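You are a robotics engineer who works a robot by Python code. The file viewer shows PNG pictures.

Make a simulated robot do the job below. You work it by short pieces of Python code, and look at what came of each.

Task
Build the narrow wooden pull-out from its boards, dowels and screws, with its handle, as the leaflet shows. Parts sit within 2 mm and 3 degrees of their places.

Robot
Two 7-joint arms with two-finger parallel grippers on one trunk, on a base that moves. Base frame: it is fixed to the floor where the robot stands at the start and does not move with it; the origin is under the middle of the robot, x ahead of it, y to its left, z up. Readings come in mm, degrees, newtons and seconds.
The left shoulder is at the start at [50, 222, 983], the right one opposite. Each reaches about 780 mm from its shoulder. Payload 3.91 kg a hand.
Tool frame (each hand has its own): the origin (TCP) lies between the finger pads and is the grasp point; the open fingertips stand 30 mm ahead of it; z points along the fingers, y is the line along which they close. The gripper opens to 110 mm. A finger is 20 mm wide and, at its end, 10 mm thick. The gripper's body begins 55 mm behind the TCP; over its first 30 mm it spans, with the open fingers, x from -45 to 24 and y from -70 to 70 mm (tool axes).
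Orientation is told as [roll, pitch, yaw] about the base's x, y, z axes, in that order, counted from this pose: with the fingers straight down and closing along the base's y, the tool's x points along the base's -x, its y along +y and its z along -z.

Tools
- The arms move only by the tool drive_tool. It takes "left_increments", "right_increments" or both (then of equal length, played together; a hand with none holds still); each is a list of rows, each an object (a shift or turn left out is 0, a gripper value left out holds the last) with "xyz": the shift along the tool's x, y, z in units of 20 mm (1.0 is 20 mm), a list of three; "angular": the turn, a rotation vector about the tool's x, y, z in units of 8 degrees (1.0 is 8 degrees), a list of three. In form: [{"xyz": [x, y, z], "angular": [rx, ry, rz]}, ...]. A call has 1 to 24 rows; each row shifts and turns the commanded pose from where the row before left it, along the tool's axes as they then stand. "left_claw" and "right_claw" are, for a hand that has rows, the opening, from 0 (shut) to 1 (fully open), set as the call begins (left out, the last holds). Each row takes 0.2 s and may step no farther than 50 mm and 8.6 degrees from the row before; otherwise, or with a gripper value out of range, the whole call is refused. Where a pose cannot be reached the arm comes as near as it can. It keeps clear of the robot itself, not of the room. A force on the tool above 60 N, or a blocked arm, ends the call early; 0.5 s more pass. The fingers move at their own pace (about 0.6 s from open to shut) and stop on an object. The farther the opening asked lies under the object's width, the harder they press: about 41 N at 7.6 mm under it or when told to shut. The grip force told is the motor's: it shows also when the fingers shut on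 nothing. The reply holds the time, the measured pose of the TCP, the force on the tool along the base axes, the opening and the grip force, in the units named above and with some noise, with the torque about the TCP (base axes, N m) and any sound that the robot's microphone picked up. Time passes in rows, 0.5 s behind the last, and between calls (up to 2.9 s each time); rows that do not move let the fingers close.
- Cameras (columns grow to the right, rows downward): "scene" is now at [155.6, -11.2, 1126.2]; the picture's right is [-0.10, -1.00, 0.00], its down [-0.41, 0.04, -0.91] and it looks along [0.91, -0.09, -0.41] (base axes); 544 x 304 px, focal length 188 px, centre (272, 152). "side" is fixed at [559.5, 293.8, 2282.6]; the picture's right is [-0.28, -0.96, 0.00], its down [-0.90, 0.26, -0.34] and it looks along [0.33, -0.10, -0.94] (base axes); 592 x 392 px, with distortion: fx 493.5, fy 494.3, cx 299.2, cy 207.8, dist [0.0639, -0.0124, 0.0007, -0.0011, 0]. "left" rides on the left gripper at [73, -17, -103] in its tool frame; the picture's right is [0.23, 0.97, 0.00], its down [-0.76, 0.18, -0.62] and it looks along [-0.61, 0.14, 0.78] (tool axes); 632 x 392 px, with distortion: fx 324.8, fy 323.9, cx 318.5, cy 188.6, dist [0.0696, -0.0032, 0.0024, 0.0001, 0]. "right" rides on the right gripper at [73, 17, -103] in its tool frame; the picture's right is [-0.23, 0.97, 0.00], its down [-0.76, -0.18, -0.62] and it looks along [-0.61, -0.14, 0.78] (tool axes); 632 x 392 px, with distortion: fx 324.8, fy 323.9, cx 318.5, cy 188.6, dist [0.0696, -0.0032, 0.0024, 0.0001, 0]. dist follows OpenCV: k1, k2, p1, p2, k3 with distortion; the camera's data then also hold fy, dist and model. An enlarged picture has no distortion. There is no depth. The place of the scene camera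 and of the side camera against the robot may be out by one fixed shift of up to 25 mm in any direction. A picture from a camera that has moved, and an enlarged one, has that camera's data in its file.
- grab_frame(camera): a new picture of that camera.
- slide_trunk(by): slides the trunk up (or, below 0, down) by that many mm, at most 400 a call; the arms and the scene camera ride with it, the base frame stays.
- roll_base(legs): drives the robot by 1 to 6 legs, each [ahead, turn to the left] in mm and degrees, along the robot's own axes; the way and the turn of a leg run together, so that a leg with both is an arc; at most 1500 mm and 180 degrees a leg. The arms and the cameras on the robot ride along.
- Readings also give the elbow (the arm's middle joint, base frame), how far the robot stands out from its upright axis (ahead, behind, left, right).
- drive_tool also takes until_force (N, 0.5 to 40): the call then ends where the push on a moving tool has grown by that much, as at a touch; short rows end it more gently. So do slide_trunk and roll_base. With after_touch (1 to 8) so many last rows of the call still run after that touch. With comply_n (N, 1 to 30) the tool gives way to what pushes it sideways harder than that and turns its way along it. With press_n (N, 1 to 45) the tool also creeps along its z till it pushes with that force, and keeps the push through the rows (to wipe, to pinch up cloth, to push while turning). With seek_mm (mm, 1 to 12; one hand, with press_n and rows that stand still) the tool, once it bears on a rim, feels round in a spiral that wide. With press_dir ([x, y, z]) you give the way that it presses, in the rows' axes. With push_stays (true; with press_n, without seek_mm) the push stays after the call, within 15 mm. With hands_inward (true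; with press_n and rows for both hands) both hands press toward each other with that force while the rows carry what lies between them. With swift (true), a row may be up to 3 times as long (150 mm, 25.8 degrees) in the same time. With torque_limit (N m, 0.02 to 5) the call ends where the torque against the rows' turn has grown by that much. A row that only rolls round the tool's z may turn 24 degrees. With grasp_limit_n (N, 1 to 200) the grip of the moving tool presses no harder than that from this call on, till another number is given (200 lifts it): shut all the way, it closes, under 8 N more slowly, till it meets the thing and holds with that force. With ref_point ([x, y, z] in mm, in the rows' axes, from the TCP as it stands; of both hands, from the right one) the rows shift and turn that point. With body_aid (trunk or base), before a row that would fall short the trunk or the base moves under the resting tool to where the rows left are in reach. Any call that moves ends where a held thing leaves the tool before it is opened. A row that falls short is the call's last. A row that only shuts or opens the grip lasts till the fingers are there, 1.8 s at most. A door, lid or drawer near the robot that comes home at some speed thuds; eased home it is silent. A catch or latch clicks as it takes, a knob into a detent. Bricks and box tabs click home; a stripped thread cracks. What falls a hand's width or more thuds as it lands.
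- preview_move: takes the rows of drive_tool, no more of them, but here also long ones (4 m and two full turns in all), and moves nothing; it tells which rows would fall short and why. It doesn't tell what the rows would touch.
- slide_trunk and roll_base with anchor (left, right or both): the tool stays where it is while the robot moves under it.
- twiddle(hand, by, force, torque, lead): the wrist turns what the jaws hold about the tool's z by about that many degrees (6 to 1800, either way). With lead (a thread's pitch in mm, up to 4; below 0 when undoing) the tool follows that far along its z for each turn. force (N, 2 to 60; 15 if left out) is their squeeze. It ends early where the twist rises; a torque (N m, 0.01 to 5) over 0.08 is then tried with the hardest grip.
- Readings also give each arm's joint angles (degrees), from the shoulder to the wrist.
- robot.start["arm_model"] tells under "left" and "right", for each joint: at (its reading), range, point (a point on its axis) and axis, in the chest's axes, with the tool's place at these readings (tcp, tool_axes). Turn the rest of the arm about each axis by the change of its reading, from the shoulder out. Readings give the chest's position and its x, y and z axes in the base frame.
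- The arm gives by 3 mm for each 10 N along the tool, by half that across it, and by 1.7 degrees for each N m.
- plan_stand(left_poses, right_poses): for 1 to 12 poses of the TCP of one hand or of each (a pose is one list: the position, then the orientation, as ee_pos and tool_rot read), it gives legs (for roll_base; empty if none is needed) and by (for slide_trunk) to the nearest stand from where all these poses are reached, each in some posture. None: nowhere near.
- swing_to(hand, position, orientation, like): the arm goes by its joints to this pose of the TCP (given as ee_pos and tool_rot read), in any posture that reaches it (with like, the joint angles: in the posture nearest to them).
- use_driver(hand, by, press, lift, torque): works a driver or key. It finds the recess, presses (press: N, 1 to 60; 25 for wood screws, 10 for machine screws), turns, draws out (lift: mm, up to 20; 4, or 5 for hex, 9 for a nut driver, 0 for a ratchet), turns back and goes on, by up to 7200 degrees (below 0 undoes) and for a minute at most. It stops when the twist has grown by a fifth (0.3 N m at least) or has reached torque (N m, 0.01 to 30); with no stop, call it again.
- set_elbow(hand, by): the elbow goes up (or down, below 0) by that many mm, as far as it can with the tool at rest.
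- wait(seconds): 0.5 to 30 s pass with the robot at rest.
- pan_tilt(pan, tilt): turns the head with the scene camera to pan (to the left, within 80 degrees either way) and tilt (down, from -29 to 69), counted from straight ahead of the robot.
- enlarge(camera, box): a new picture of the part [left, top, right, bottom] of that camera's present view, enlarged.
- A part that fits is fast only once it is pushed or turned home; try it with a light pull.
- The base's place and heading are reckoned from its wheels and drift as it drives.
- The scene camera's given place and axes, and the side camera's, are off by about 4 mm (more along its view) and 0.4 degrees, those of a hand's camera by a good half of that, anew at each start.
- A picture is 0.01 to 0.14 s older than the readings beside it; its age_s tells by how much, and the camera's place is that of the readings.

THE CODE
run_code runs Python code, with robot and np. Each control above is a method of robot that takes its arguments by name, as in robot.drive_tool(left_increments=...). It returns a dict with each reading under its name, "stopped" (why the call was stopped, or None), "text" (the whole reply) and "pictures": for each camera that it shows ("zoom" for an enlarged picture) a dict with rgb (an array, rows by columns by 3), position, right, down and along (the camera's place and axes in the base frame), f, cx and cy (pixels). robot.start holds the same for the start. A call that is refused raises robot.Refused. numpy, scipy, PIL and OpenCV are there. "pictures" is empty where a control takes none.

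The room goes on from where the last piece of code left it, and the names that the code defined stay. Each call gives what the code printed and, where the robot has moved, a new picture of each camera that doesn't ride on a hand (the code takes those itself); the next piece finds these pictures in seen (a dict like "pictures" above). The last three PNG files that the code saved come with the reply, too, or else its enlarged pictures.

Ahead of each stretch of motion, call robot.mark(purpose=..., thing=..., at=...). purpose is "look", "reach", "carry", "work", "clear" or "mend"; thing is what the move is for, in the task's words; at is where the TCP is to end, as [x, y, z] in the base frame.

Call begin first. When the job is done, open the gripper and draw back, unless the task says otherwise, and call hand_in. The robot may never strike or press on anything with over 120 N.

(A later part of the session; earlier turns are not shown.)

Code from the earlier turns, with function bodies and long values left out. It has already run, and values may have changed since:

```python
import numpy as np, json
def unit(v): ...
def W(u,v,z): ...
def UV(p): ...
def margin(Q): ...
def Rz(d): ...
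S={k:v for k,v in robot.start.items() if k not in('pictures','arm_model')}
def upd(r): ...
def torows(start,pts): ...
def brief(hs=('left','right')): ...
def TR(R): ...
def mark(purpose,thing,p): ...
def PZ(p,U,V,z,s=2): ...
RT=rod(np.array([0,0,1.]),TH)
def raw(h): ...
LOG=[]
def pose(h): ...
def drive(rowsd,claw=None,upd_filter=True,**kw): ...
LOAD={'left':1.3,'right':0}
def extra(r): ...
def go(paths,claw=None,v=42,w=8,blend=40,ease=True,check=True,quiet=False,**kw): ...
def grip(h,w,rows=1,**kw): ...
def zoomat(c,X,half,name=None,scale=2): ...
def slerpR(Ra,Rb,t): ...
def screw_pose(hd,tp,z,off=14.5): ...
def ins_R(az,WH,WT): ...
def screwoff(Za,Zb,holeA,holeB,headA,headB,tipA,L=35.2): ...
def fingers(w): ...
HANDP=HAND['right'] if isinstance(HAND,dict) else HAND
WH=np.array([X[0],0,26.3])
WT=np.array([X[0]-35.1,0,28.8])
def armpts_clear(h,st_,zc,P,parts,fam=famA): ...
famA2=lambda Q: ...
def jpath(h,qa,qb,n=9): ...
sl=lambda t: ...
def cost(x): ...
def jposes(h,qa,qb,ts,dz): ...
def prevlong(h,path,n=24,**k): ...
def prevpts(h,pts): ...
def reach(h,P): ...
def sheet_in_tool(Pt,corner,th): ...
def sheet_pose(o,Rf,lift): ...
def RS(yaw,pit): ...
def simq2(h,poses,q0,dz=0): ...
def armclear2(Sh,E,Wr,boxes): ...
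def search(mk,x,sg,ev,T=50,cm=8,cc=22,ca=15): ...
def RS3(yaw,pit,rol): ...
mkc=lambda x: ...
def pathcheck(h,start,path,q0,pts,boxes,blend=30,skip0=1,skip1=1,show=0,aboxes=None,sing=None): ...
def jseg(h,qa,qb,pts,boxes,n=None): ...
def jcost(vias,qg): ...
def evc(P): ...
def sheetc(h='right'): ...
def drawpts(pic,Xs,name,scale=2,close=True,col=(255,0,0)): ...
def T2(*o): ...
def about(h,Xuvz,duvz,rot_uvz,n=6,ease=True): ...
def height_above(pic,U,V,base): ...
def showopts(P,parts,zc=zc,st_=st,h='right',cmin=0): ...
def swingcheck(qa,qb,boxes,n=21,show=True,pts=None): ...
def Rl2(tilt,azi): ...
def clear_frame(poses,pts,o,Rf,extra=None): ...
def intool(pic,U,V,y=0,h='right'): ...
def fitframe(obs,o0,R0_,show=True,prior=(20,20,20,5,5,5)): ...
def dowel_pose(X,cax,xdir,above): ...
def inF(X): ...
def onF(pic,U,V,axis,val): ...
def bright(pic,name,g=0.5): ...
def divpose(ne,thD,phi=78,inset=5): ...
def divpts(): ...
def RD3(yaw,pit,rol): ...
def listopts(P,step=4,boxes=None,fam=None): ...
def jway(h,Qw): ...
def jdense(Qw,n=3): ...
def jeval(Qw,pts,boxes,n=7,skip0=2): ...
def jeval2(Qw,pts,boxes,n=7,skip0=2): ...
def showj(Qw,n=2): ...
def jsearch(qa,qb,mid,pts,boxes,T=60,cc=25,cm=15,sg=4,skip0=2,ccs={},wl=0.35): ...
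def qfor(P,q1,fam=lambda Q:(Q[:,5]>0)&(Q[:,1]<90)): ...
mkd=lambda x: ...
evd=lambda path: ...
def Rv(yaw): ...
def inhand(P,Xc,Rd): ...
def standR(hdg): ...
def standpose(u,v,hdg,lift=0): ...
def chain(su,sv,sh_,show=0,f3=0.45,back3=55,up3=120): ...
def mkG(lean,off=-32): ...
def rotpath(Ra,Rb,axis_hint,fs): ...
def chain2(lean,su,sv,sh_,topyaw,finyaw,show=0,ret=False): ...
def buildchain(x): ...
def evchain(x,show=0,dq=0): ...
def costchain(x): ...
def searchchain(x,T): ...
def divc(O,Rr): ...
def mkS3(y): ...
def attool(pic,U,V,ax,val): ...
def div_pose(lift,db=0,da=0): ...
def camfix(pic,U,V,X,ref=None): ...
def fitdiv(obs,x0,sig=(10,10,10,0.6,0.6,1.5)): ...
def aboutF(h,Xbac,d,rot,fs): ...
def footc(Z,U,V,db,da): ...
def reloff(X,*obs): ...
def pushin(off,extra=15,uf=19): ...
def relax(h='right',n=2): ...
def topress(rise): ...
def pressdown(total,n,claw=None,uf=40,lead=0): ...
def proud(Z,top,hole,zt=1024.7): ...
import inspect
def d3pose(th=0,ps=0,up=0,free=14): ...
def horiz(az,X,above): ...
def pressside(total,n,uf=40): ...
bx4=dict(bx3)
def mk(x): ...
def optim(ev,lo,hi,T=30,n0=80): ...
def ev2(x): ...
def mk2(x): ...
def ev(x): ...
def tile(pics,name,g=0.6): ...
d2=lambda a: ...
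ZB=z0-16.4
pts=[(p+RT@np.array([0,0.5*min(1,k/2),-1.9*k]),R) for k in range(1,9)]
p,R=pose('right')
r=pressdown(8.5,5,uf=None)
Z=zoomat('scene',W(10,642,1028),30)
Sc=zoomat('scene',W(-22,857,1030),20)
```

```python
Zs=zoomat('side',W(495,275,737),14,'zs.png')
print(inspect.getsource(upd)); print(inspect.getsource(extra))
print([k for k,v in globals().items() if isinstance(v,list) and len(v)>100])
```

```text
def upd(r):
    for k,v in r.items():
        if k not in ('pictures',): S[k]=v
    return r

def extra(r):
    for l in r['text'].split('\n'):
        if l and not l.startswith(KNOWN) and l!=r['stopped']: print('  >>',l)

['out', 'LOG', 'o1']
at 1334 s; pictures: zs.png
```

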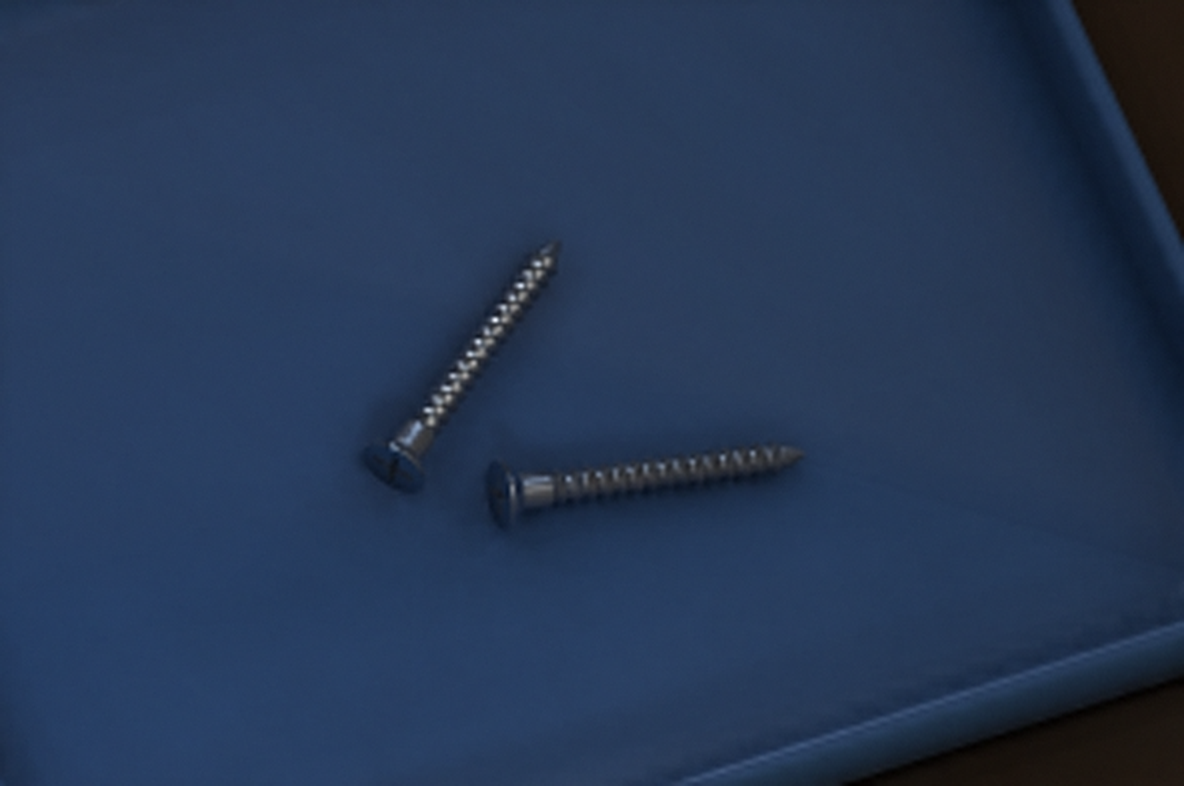

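```python
s2h=PZ(Zs,392,469,737.2); s2t=PZ(Zs,559,241,734.5); s4h=PZ(Zs,500,494,737.2); s4t=PZ(Zs,805,454,734.5)
print(s2h,s2t,s4h,s4t)
for nm,(h1,t1,h2,t2) in (('s4',(s4h,s4t,s2h,s2t)),('s2',(s2h,s2t,s4h,s4t))):
    d=unit((t1-h1)*[1,1,0]); n=np.array([-d[1],d[0],0]); print(nm,np.degrees(np.arctan2(d[1],d[0])),[(round((x-h1)@d,1),round((x-h1)@n,1)) for x in (h2,h2+(t2-h2)*0.5,t2)])
print(type(LOG[0]),LOG[0],len(LOG)); print(WH,WT)
```

```text
[489.69 299.04 737.2 ] [514.24 273.19 734.5 ] [484.78 288.05 737.2 ] [484.74 252.78 734.5 ]
s4 -90.06614215411909 [(np.float64(-11.0), np.float64(4.9)), (np.float64(1.9), np.float64(17.2)), (np.float64(14.8), np.float64(29.5))]
s2 -46.48538865918901 [(np.float64(4.6), np.float64(-11.1)), (np.float64(17.4), np.float64(-23.3)), (np.float64(30.1), np.float64(-35.4))]
<class 'tuple'> ('left', 'reset', [array([0., 0., 0., 0., 0., 0.]), array([ 2.56,  1.51,  0.29, -0.12, -0.04, -0.12]), array([ 0.53,  1.52, -1.24, -0.1 ,  0.04, -0.16])], array([ 0.9,  0.6, -0.7])) 222
[17.98  0.   26.3 ] [-17.12   0.    28.8 ]
at 1334 s; pictures: none, as the robot has not moved
```

```python
p,R=pose('right'); p0=raw('right')[0]; pA=p0+[0,0,10]
bx5=dict(bx4); bx5['backb']=([-27,639,1024],[51,861,1040])
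def spose(h,t,off=16,z=763.3):
    c,Rt=screw_pose(h.copy(),t.copy(),z,off); return W(*c),TR(Rt)
G=spose(s4h,s4t); Gh=(G[0]+[0,0,26],G[1]); print(UV(G[0]),RT.T@G[1][:,0])
HL=W(-10.6,852.4,1040); HR=W(-8.8,647.6,1040)
WH=np.array([16,0,26.3]); WT=np.array([-19.1,0,28.8])
def spin(az,X,above):
    Rr=ins_R(az,WH,WT); return X+[0,0,above]-Rr@WT,Rr
ptsS=np.r_[HANDP,fingers(11)]
def yawR(Ra,yaw0,yaw1,f): return Rv(yaw0+(yaw1-yaw0)*f)
def mkA(x): return [(W(*x[0:3]),Rv(x[3])),(W(*x[4:7]),Rv(x[7])),(W(487,330,840),Rv(x[8])),Gh]
def evA(x):
    o=pathcheck('right',(pA,R),mkA(x)+[G],S['right_joint angles'],ptsS,bx5,skip0=2); j=np.abs(np.diff(o[4],axis=0)).max()
    return min(o[0],o[1]-8,o[2]-15,12)-0.3*max(0,len(o[4])-41)-0.3*max(0,j-16),o
xa=optim(evA,np.array([150,680,1065,30,360,470,880,-60,-90]),np.array([260,780,1100,85,470,600,960,10,-60]),T=25,n0=40)
oA=pathcheck('right',(pA,R),mkA(xa)+[G],S['right_joint angles'],ptsS,bx5,skip0=2,show=10)
def mkB(x,G,HX):
    PI=spin(x[0],HX,6)
    return [(G[0]+RT@np.array([-6,2,45]),G[1]),(W(*x[1:4]),Rz(x[5])@slerpR(G[1],PI[1],x[4])),(W(*x[6:9]),Rz(x[10])@slerpR(G[1],PI[1],x[9])),(PI[0]+RT@np.array([22,-6,14]),PI[1]),PI]
def evB(x):
    o=pathcheck('right',G,mkB(x,G,HL),oA[4][-1],ptsS,bx5,skip0=3); j=np.abs(np.diff(o[4],axis=0)).max(); m=margin(o[4][3:]).min()
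    return min(m,o[1]-4,o[2]-12,12)-0.25*max(0,len(o[4])-44)-0.3*max(0,j-18),o
xB=optim(evB,np.array([0,340,300,870,0,-50,110,620,1045,0.5,-30]),np.array([10,480,560,980,0.6,50,280,820,1110,1,30]),T=45,n0=80)
oB=pathcheck('right',G,mkB(xB,G,HL),oA[4][-1],ptsS,bx5,skip0=3,show=14)
```

```text
[484.76 272.05 763.3 ] [0. 1. 0.]
[np.float64(9.3), np.float64(9.2), np.float64(9.1)] [ 233.99  777.19 1074.26   54.07  415.95  572.18  931.57   -8.69  -71.95]
   [  40.  750. 1080.] [ 106.   37.  -84.   93.  104. -104.   41.] E [ 195.  517. 1192.] 11
   [ 127.  762. 1077.] [ 106.   42.  -86.   82.  100. -105.   39.] E [ 210.  496. 1187.] 10
   [ 235.  770. 1070.] [ 105.   43.  -89.   63.   95. -105.   37.] E [ 213.  492. 1183.] 10
   [ 290.  714. 1030.] [ 103.   55.  -91.   70.   94. -102.   49.] E [ 241.  436. 1161.] 13
   [355. 641. 980.] [ 99.  69. -93.  73.  92. -96.  61.] E [ 255.  372. 1139.] 19
   [406. 583. 939.] [ 95.  76. -95.  69.  91. -90.  68.] E [ 256.  336. 1127.] 25
   [440. 490. 900.] [ 91.  87. -97.  70.  92. -84.  82.] E [ 247.  276. 1119.] 31
   [463. 413. 871.] [  87.   94. -100.   67.   95.  -78.   91.] E [ 236.  242. 1117.] 37
   [486. 320. 830.] [  83.   97. -109.   55.  106.  -69.   99.] E [ 230.  227. 1116.] 38
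   [485. 272. 763.] [  77.   91. -132.   44.  136.  -55.   98.] E [ 240.  252. 1105.] 15
{'shelf': 45, 'sh': 30, 'sill': 27, 'cloths': 22, 'backb': 17} arm 46 margin 9 n 41
[12.0, 12.0, 12.0] [   4.82  340.    456.22  980.      0.     -0.23  150.95  743.21 1065.63    0.5    12.56]
   [482. 273. 785.] [  83.   96. -125.   49.  121.  -60.  104.] E [ 231.  229. 1111.] 22
   [457. 303. 836.] [  84.  106. -107.   67.  101.  -70.  119.] E [ 209.  189. 1122.] 40
   [425. 345. 875.] [ 83. 109. -97.  82.  94. -77. 131.] E [ 200.  175. 1128.] 38
   [393. 387. 914.] [ 84. 109. -89.  92.  92. -85. 142.] E [ 199.  174. 1130.] 30
   [350. 443. 967.] [ 86. 105. -80. 101.  92. -96. 155.] E [ 211.  191. 1128.] 17
   [316. 493. 991.] [ 88.  99. -77. 102.  98. -98. 158.] E [ 225.  217. 1126.] 14
   [ 281.  546. 1007.] [ 89.  93. -77. 100. 106. -97. 156.] E [ 239.  250. 1125.] 16
   [ 246.  599. 1023.] [ 90.  85. -76.  97. 114. -95. 152.] E [ 250.  289. 1126.] 20
   [ 211.  653. 1039.] [ 90.  76. -75.  91. 120. -93. 148.] E [ 256.  335. 1126.] 22
   [ 175.  706. 1055.] [ 89.  66. -74.  84. 126. -91. 141.] E [ 254.  387. 1124.] 24
   [ 128.  764. 1069.] [ 85.  55. -70.  74. 135. -88. 129.] E [ 242.  443. 1111.] 27
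   [  95.  793. 1073.] [ 80.  48. -66.  68. 142. -87. 118.] E [ 228.  474. 1092.] 22
   [  62.  823. 1078.] [ 76.  39. -63.  59. 148. -88. 106.] E [ 204.  513. 1073.] 16
   [  17.  850. 1067.] [ 73.  29. -61.  52. 151. -89.  97.] E [ 171.  549. 1054.] 13
{'sL': 34, 'sh': 27, 'backb': 17} arm 54 margin 13 n 42
at 1334 s; pictures: none, as the robot has not moved
```

```python
mark('clear','back',pA)
go({'right':[(pA,R)]},v=18,check=False)
mark('reach','wood screw',G[0])
go({'right':mkA(xa)},claw={'right':11},v=44,w=8.4,blend=30)
Hc=zoomat('right',W(484.8,275,736),70,'hc.png')
Z=zoomat('scene',W(0,740,1035),75); bright(Z,'z.png',0.6)
```

```text
right: uvz [  18.73  747.47 1079.81] z_ax [-0.    0.01 -1.  ] x_ax [ 0.   -1.   -0.01] F [ 0.23 -0.28  0.2 ] T [-0.01 -0.01  0.  ] w 0.0 g 31.9
    q [106.6, 35.2, -84.3, 95.2, 105.0, -103.2, 41.5] elbow [ 192.    526.18 1195.  ]
right: uvz [484.4  270.46 793.2 ] z_ax [ 0. -0. -1.] x_ax [ 0.  1. -0.] F [-0.57 -0.35  0.8 ] T [-0.01 -0.   -0.01] w 11.1 g 0.0
    q [83.8, 97.5, -123.0, 49.8, 118.2, -61.8, 104.1] elbow [ 226.58  224.27 1110.8 ]
at 1343 s; pictures: scene, side, hc.png, z.png
```

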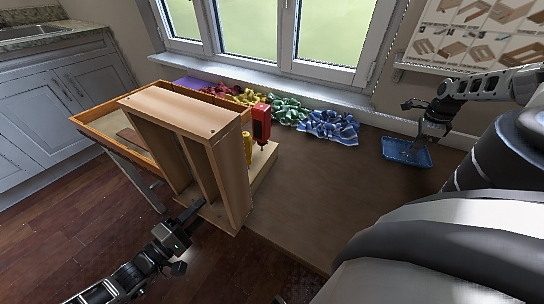

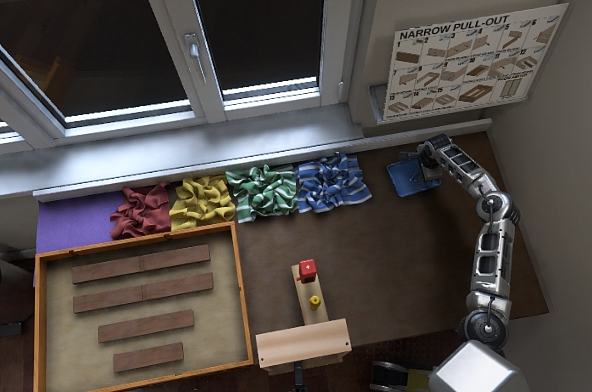

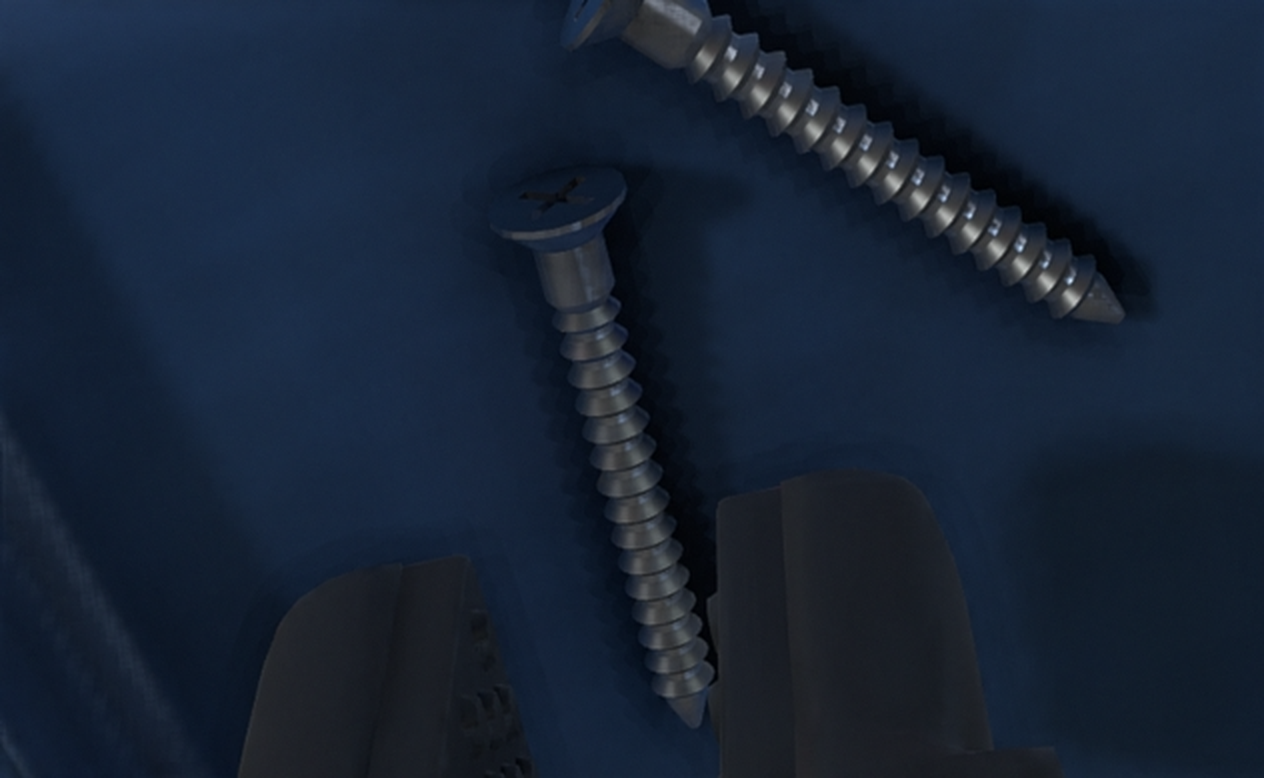

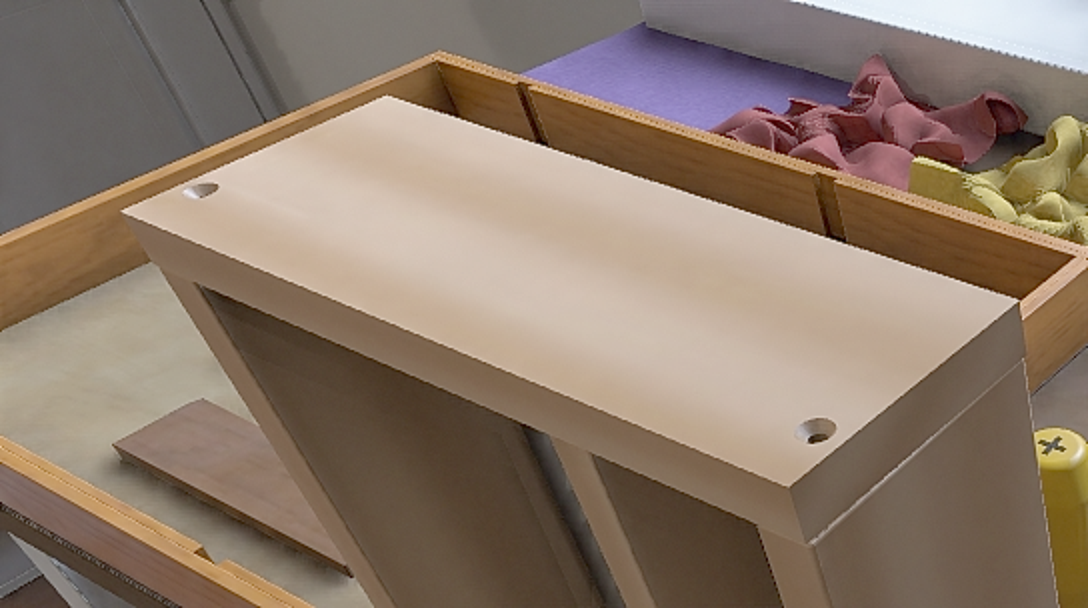

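```python
h4=PZ(Hc,556,198,737.3); t4=PZ(Hc,697,728,734.8); print(h4,t4,np.linalg.norm(h4-t4), 's2 tip',PZ(Hc,1124,319,734.8),PZ(Hc,580,10,737.3))
G=spose(h4,t4,15.8); G=(G[0]+RT@np.array([-0.6,0,0]),G[1])
p,R=pose('right')
pts=[(p+(G[0]+[0,0,6]-p)*f,slerpR(R,G[1],min(1,f*2))) for f in np.linspace(0,1,6)[1:]]+[(G[0]+[0,0,k],G[1]) for k in (4,2.5,1,-0.5,-2,-3.5)]
r=drive({'right':torows((p,R),pts)},until_force=2.5); brief(['right'])
Hc=zoomat('right',W(484.8,278,736),70,'hc.png')
```

```text
[483.5  286.97 737.3 ] [483.27 251.77 734.8 ] 35.29357318861628 s2 tip [512.81 272.09 734.8 ] [487.24 296.31 737.3 ]
STOPPED stopped in row 10 (right hand): the force on the tool changed by as much as was asked; the
right: uvz [483.3  272.49 764.4 ] z_ax [ 0. -0. -1.] x_ax [ 0.  1. -0.] F [0.67 0.36 0.4 ] T [-0.02 -0.    0.03] w 11.1 g 0.2
    q [80.3, 91.9, -133.0, 45.7, 132.5, -55.6, 99.2] elbow [ 238.07  248.39 1103.6 ]
at 1347 s; pictures: scene, side, hc.png
```

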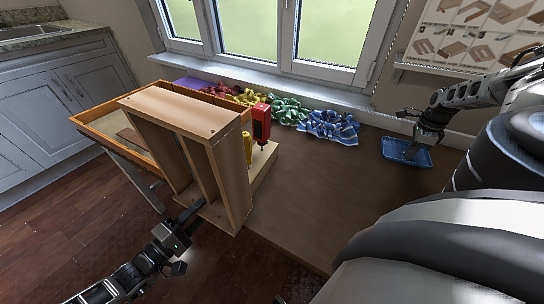

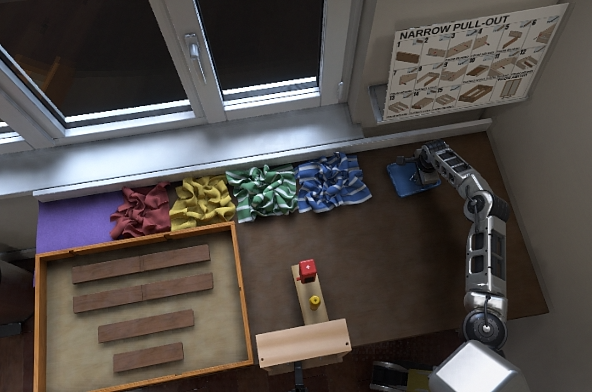

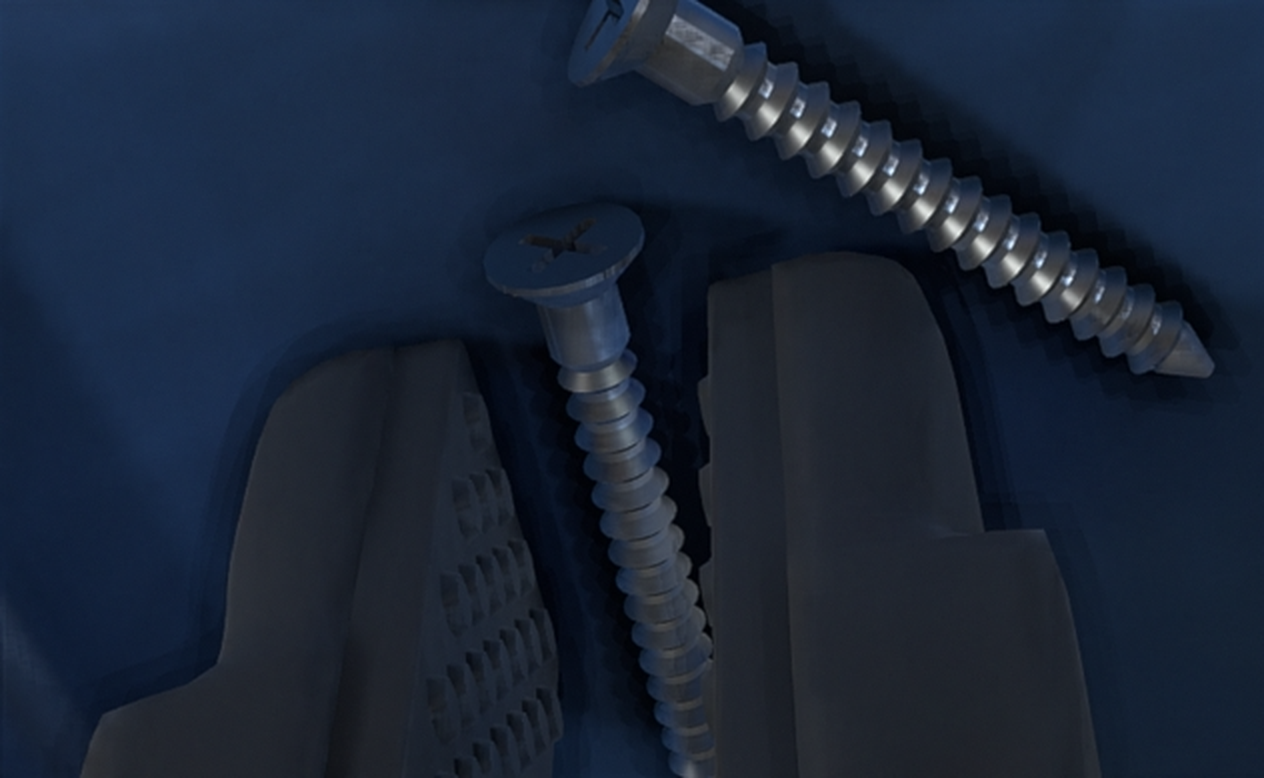

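```python
p,R=pose('right')
r=drive({'right':torows((p,R),[(p+[0,0,-0.3],R)])+[{}]*2},{'right':0}); brief(['right'])
Hc=zoomat('right',W(484.8,278,736),70,'hc.png')
Zs=zoomat('side',W(486,270,737),14); bright(Zs,'zs.png',0.6)
Z=zoomat('scene',W(486,272,740),14); bright(Z,'z.png',0.6)
```

```text
right: uvz [483.1  272.57 764.31] z_ax [ 0. -0. -1.] x_ax [ 0.  1. -0.] F [0.14 0.72 2.6 ] T [ 0.04  0.03 -0.02] w 2.8 g 40.7
    q [80.3, 92.0, -133.0, 45.8, 132.6, -55.5, 99.2] elbow [ 238.07  248.39 1103.6 ]
at 1351 s; pictures: scene, side, hc.png, zs.png, z.png
```

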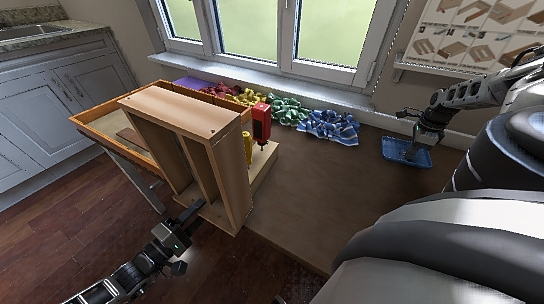

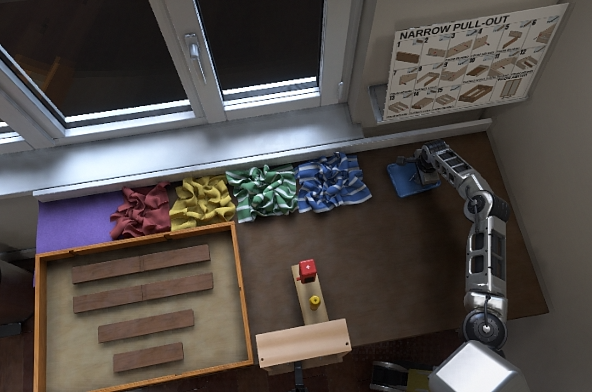

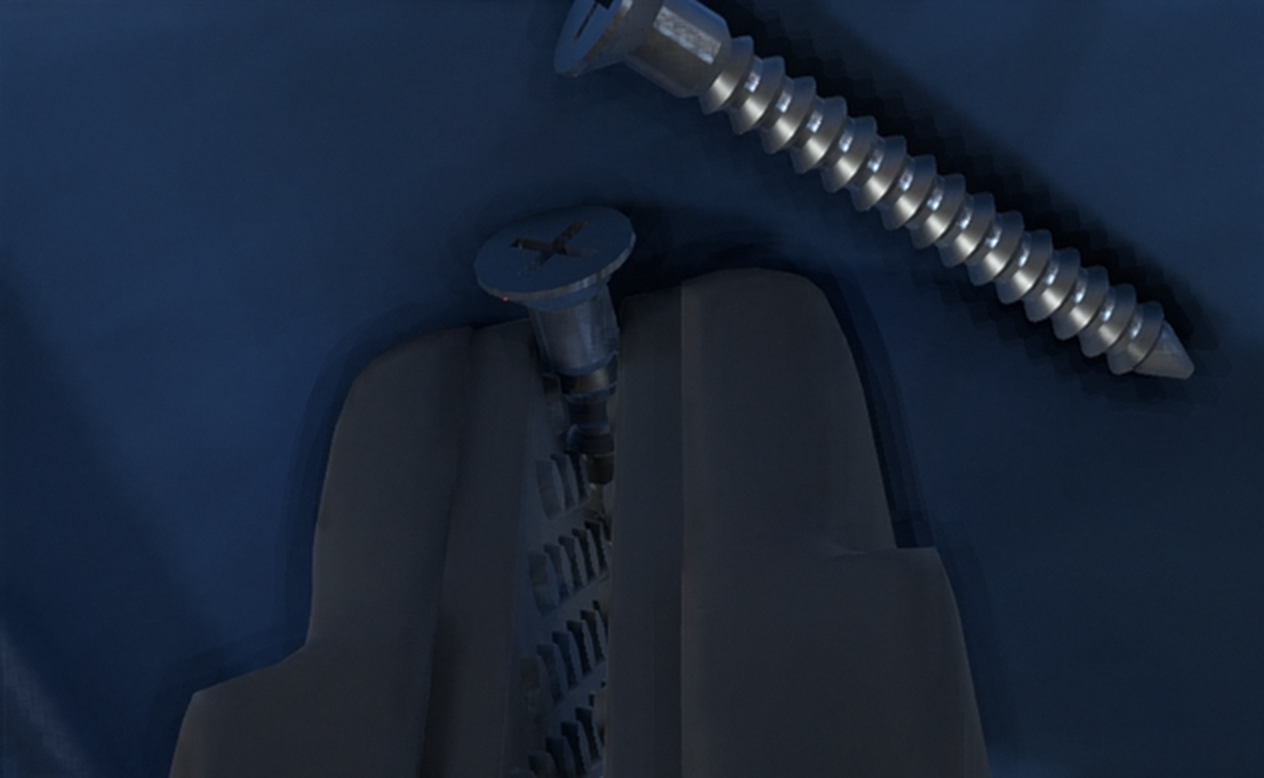

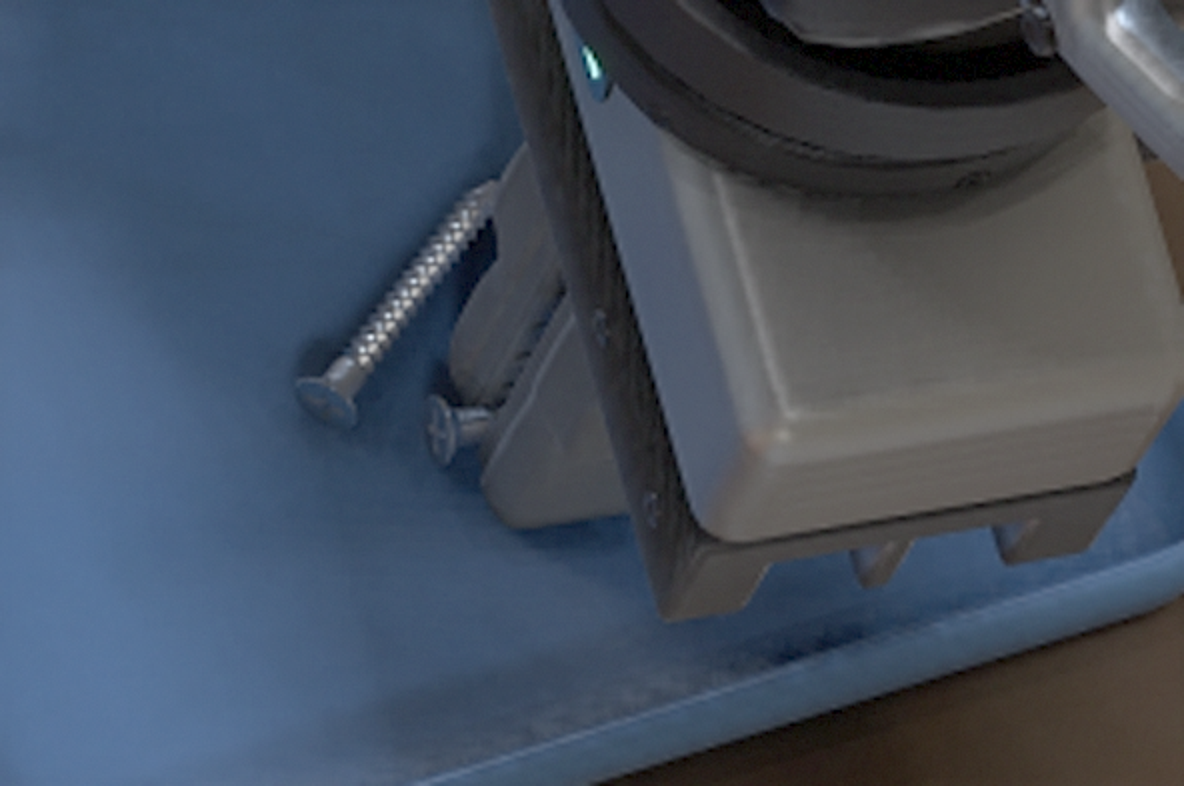

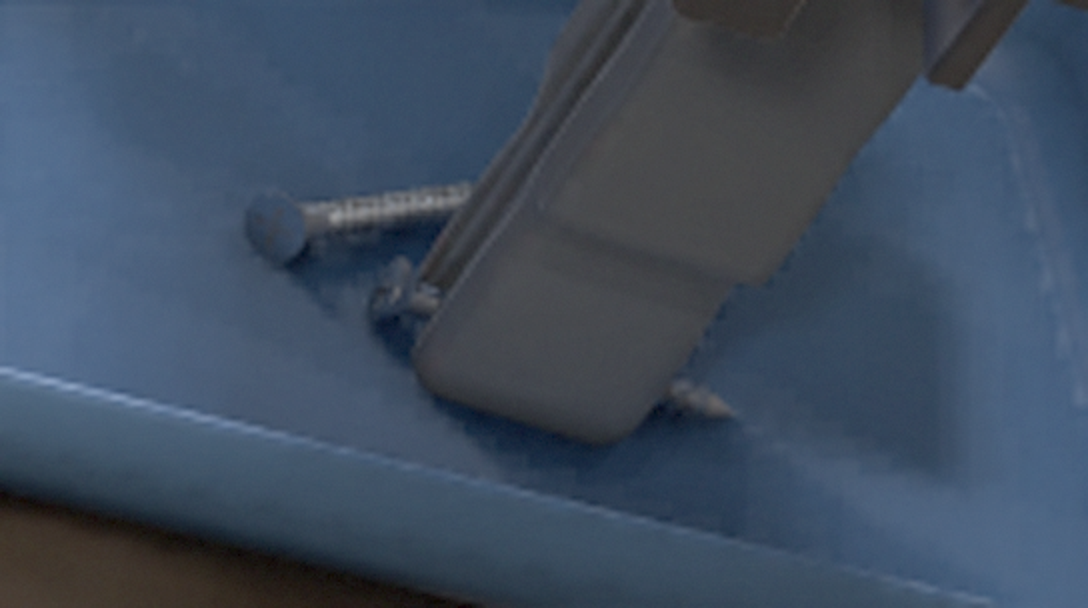

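```python
p,R=pose('right')
a=attool(Hc,554,249,2,26.2); print(a,intool(Hc,554,249))
WH=np.array([a[0],0,26.2]); WT=WH+np.array([-35.1,0,2.4])
path=mkB(xB,(p,R),HL)
o=pathcheck('right',(p,R),path,S['right_joint angles'],ptsS,bx5,skip0=3); print(np.round(o[:4]))
if o[0]>6 and o[1]>10:
    mark('carry','wood screw',path[-1][0]+[0,0,-12])
    go({'right':path},v=42,w=8,blend=30)
    Z=zoomat('scene',HL+[0,0,16],20); bright(Z,'z.png',0.6)
    Zs=zoomat('side',HL+[0,0,15],12); bright(Zs,'zs.png',0.7)
```

```text
[14.39  0.08 26.2 ] [14.16  0.   26.72]
[12. 18. 56. 42.]
right: uvz [  19.53  850.6  1071.14] z_ax [-0.99  0.09 -0.06] x_ax [-0.06  0.01  1.  ] F [0.5  0.04 0.6 ] T [-0.    0.01  0.03] w 2.8 g 41.0
    q [70.9, 27.8, -52.7, 52.4, 145.5, -90.3, 100.4] elbow [ 169.29  552.15 1042.3 ]
at 1358 s; pictures: scene, side, z.png, zs.png
```

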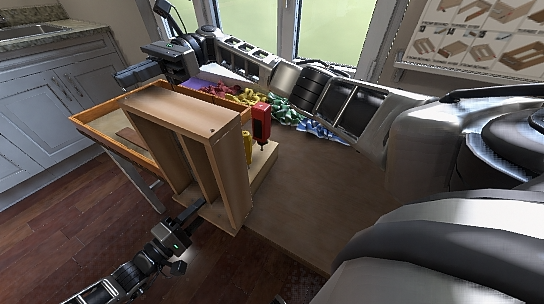

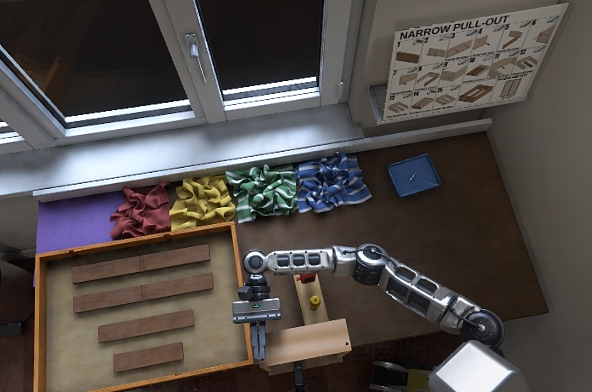

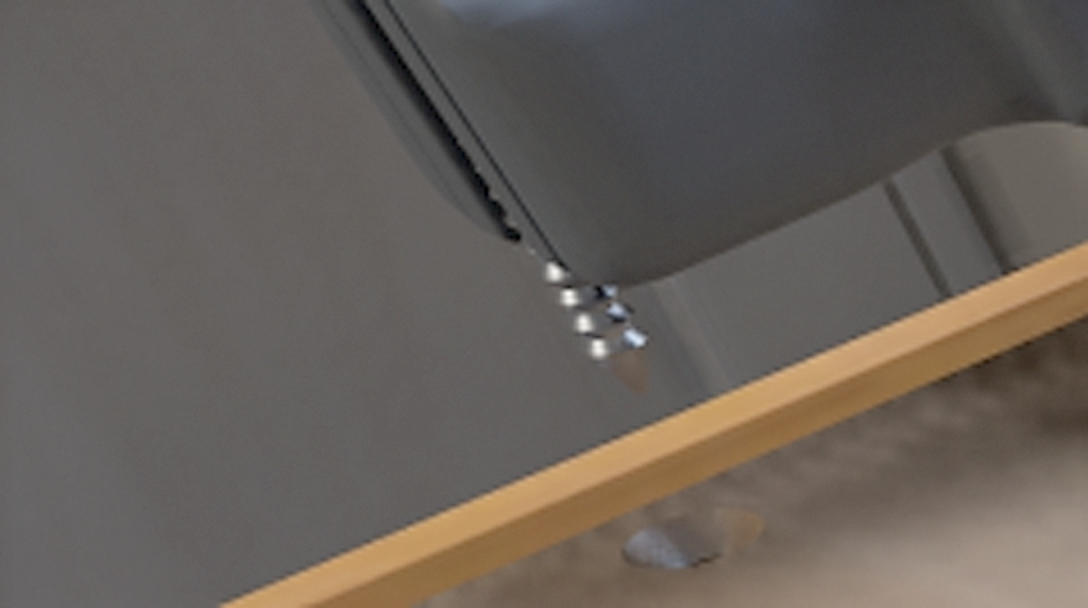

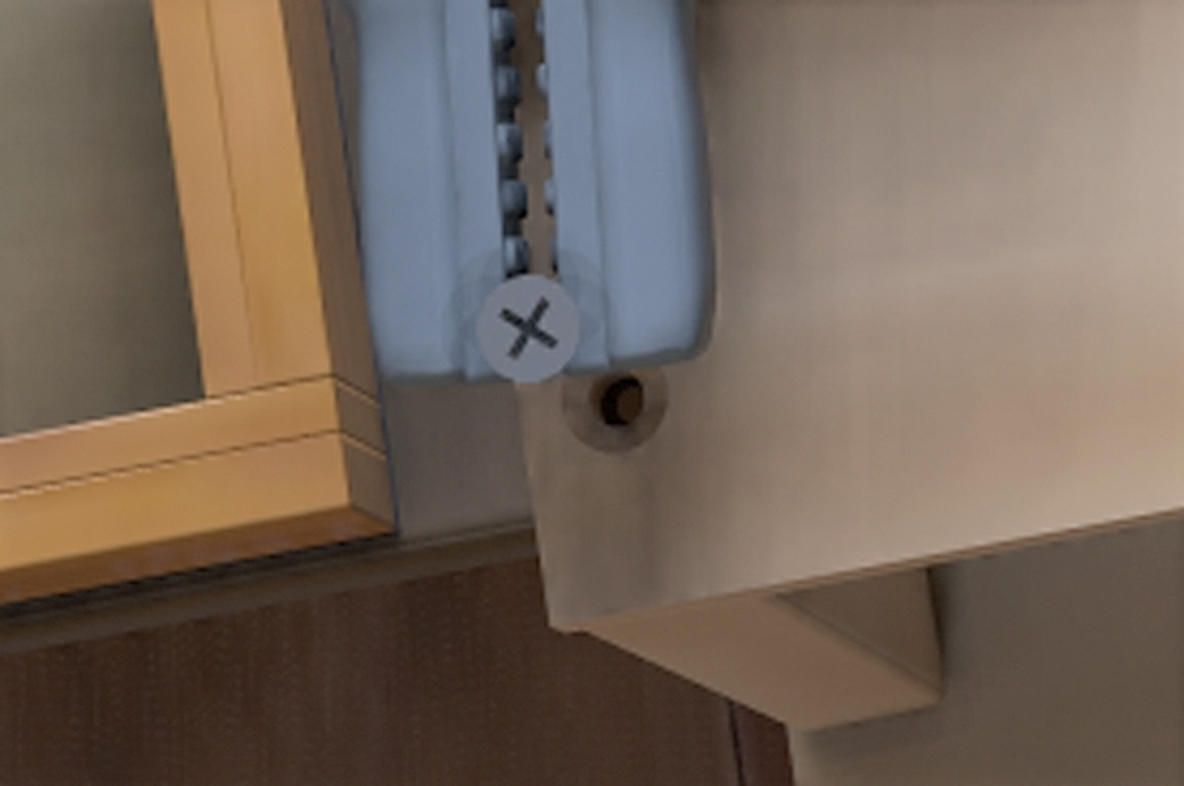

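```python
Z=zoomat('scene',HL+[0,0,25],27); bright(Z,'z.png',0.6)
```

```text
at 1360 s; pictures: z.png
```

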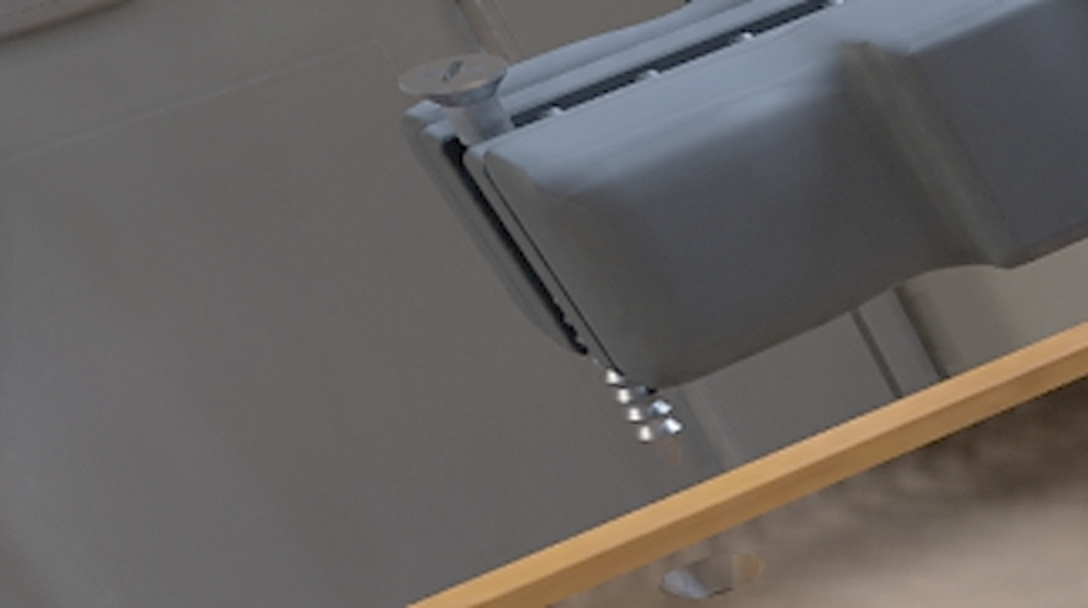

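```python
Hh,Hd,Tp=screwoff(Z,Zs,(713,575),(616,400),(453,74),(529,328),(677,468))
p,R=pose('right'); print(RT.T@(R@unit(WT-WH)))
```

```text
hole [ -10.37  851.45 1039.62] [0.17, 0.17] head-hole [ 3.58  3.21 43.3 ] [0.01, 0.01] tip-hole [3.45 3.45 8.1 ]
[-0.  0. -1.]
at 1360 s; pictures: none, as the robot has not moved
```

```python
def screwin(off,depth=8.3):
    p,R=pose('right'); d=RT@np.array([-off[0],-off[1],0]); tot=off[2]+depth; n=8
    pts=[(p+d*min(1,k/3)+[0,0,-tot*k/n],R) for k in range(1,n+1)]
    z0=raw('right')[0][2]; r=drive({'right':torows((p,R),pts)},until_force=4); brief(['right']); print('depth',z0-raw('right')[0][2]-off[2]); return r
r=screwin([3.5,3.35,8.1])
Z=zoomat('scene',HL+[0,0,14],24); bright(Z,'z.png',0.6)
Zs=zoomat('side',HL+[0,0,15],12); bright(Zs,'zs.png',0.7)
```

```text
right: uvz [  16.67  847.35 1053.94] z_ax [-0.99  0.09 -0.07] x_ax [-0.07  0.01  1.  ] F [-0.59  0.95 -0.1 ] T [0.03 0.02 0.04] w 2.8 g 40.7
    q [68.6, 28.3, -52.6, 53.8, 144.9, -89.5, 99.0] elbow [ 166.49  545.27 1031.2 ]
depth 7.999999999999909
at 1365 s; pictures: scene, side, z.png, zs.png
```

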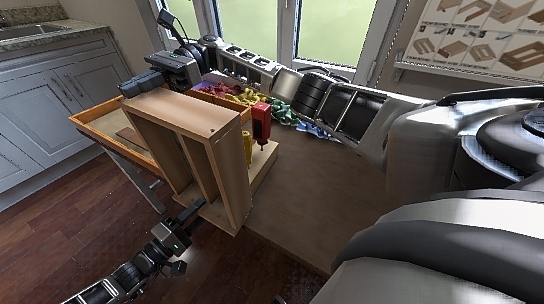

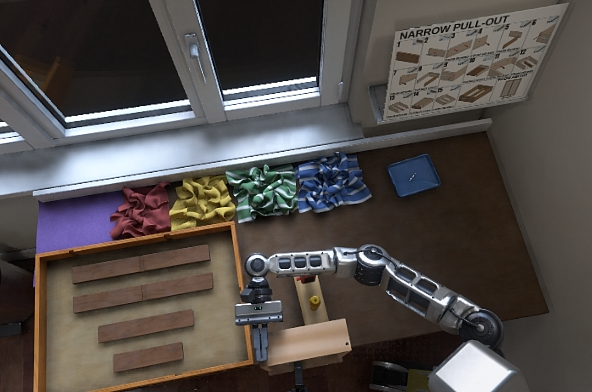

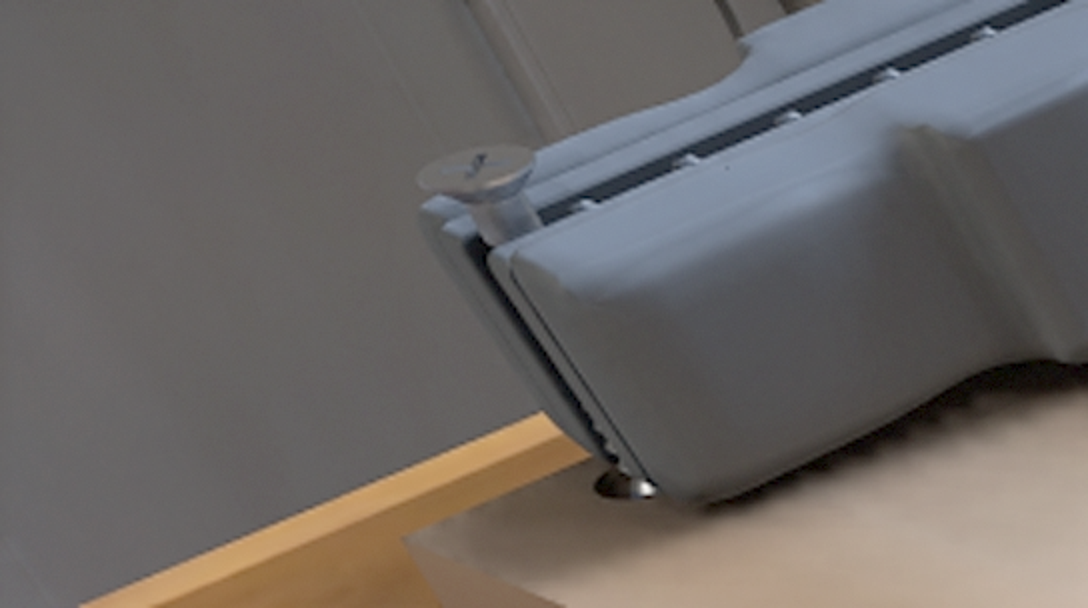

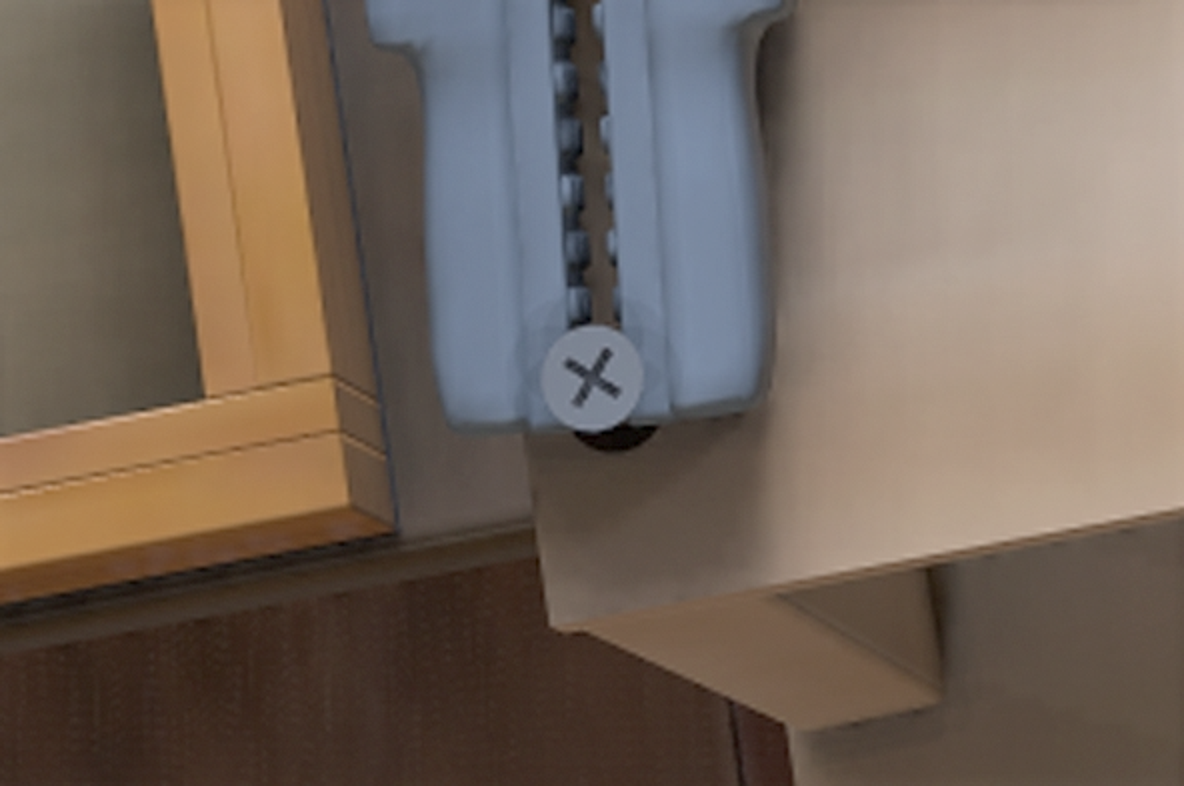

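```python
mark('clear','wood screw',pose('right')[0]+RT@np.array([30,0,15]))
grip('right',6.5); grip('right',15)
Z=zoomat('scene',HL+[0,0,14],24); bright(Z,'z.png',0.6)
Zs=zoomat('side',HL+[0,0,15],12); bright(Zs,'zs.png',0.7)
Zt=zoomat('side',W(500,285,737),14,'zt.png')
```

```text
right width 11.7 grip 0.1 F [-0.31 -1.03 -0.7 ] T [-0.01 -0.04  0.  ]
right width 14.6 grip 0.0 F [-0.34 -0.73 -0.5 ] T [ 0.02 -0.01  0.02]
at 1367 s; pictures: scene, side, z.png, zs.png, zt.png
```

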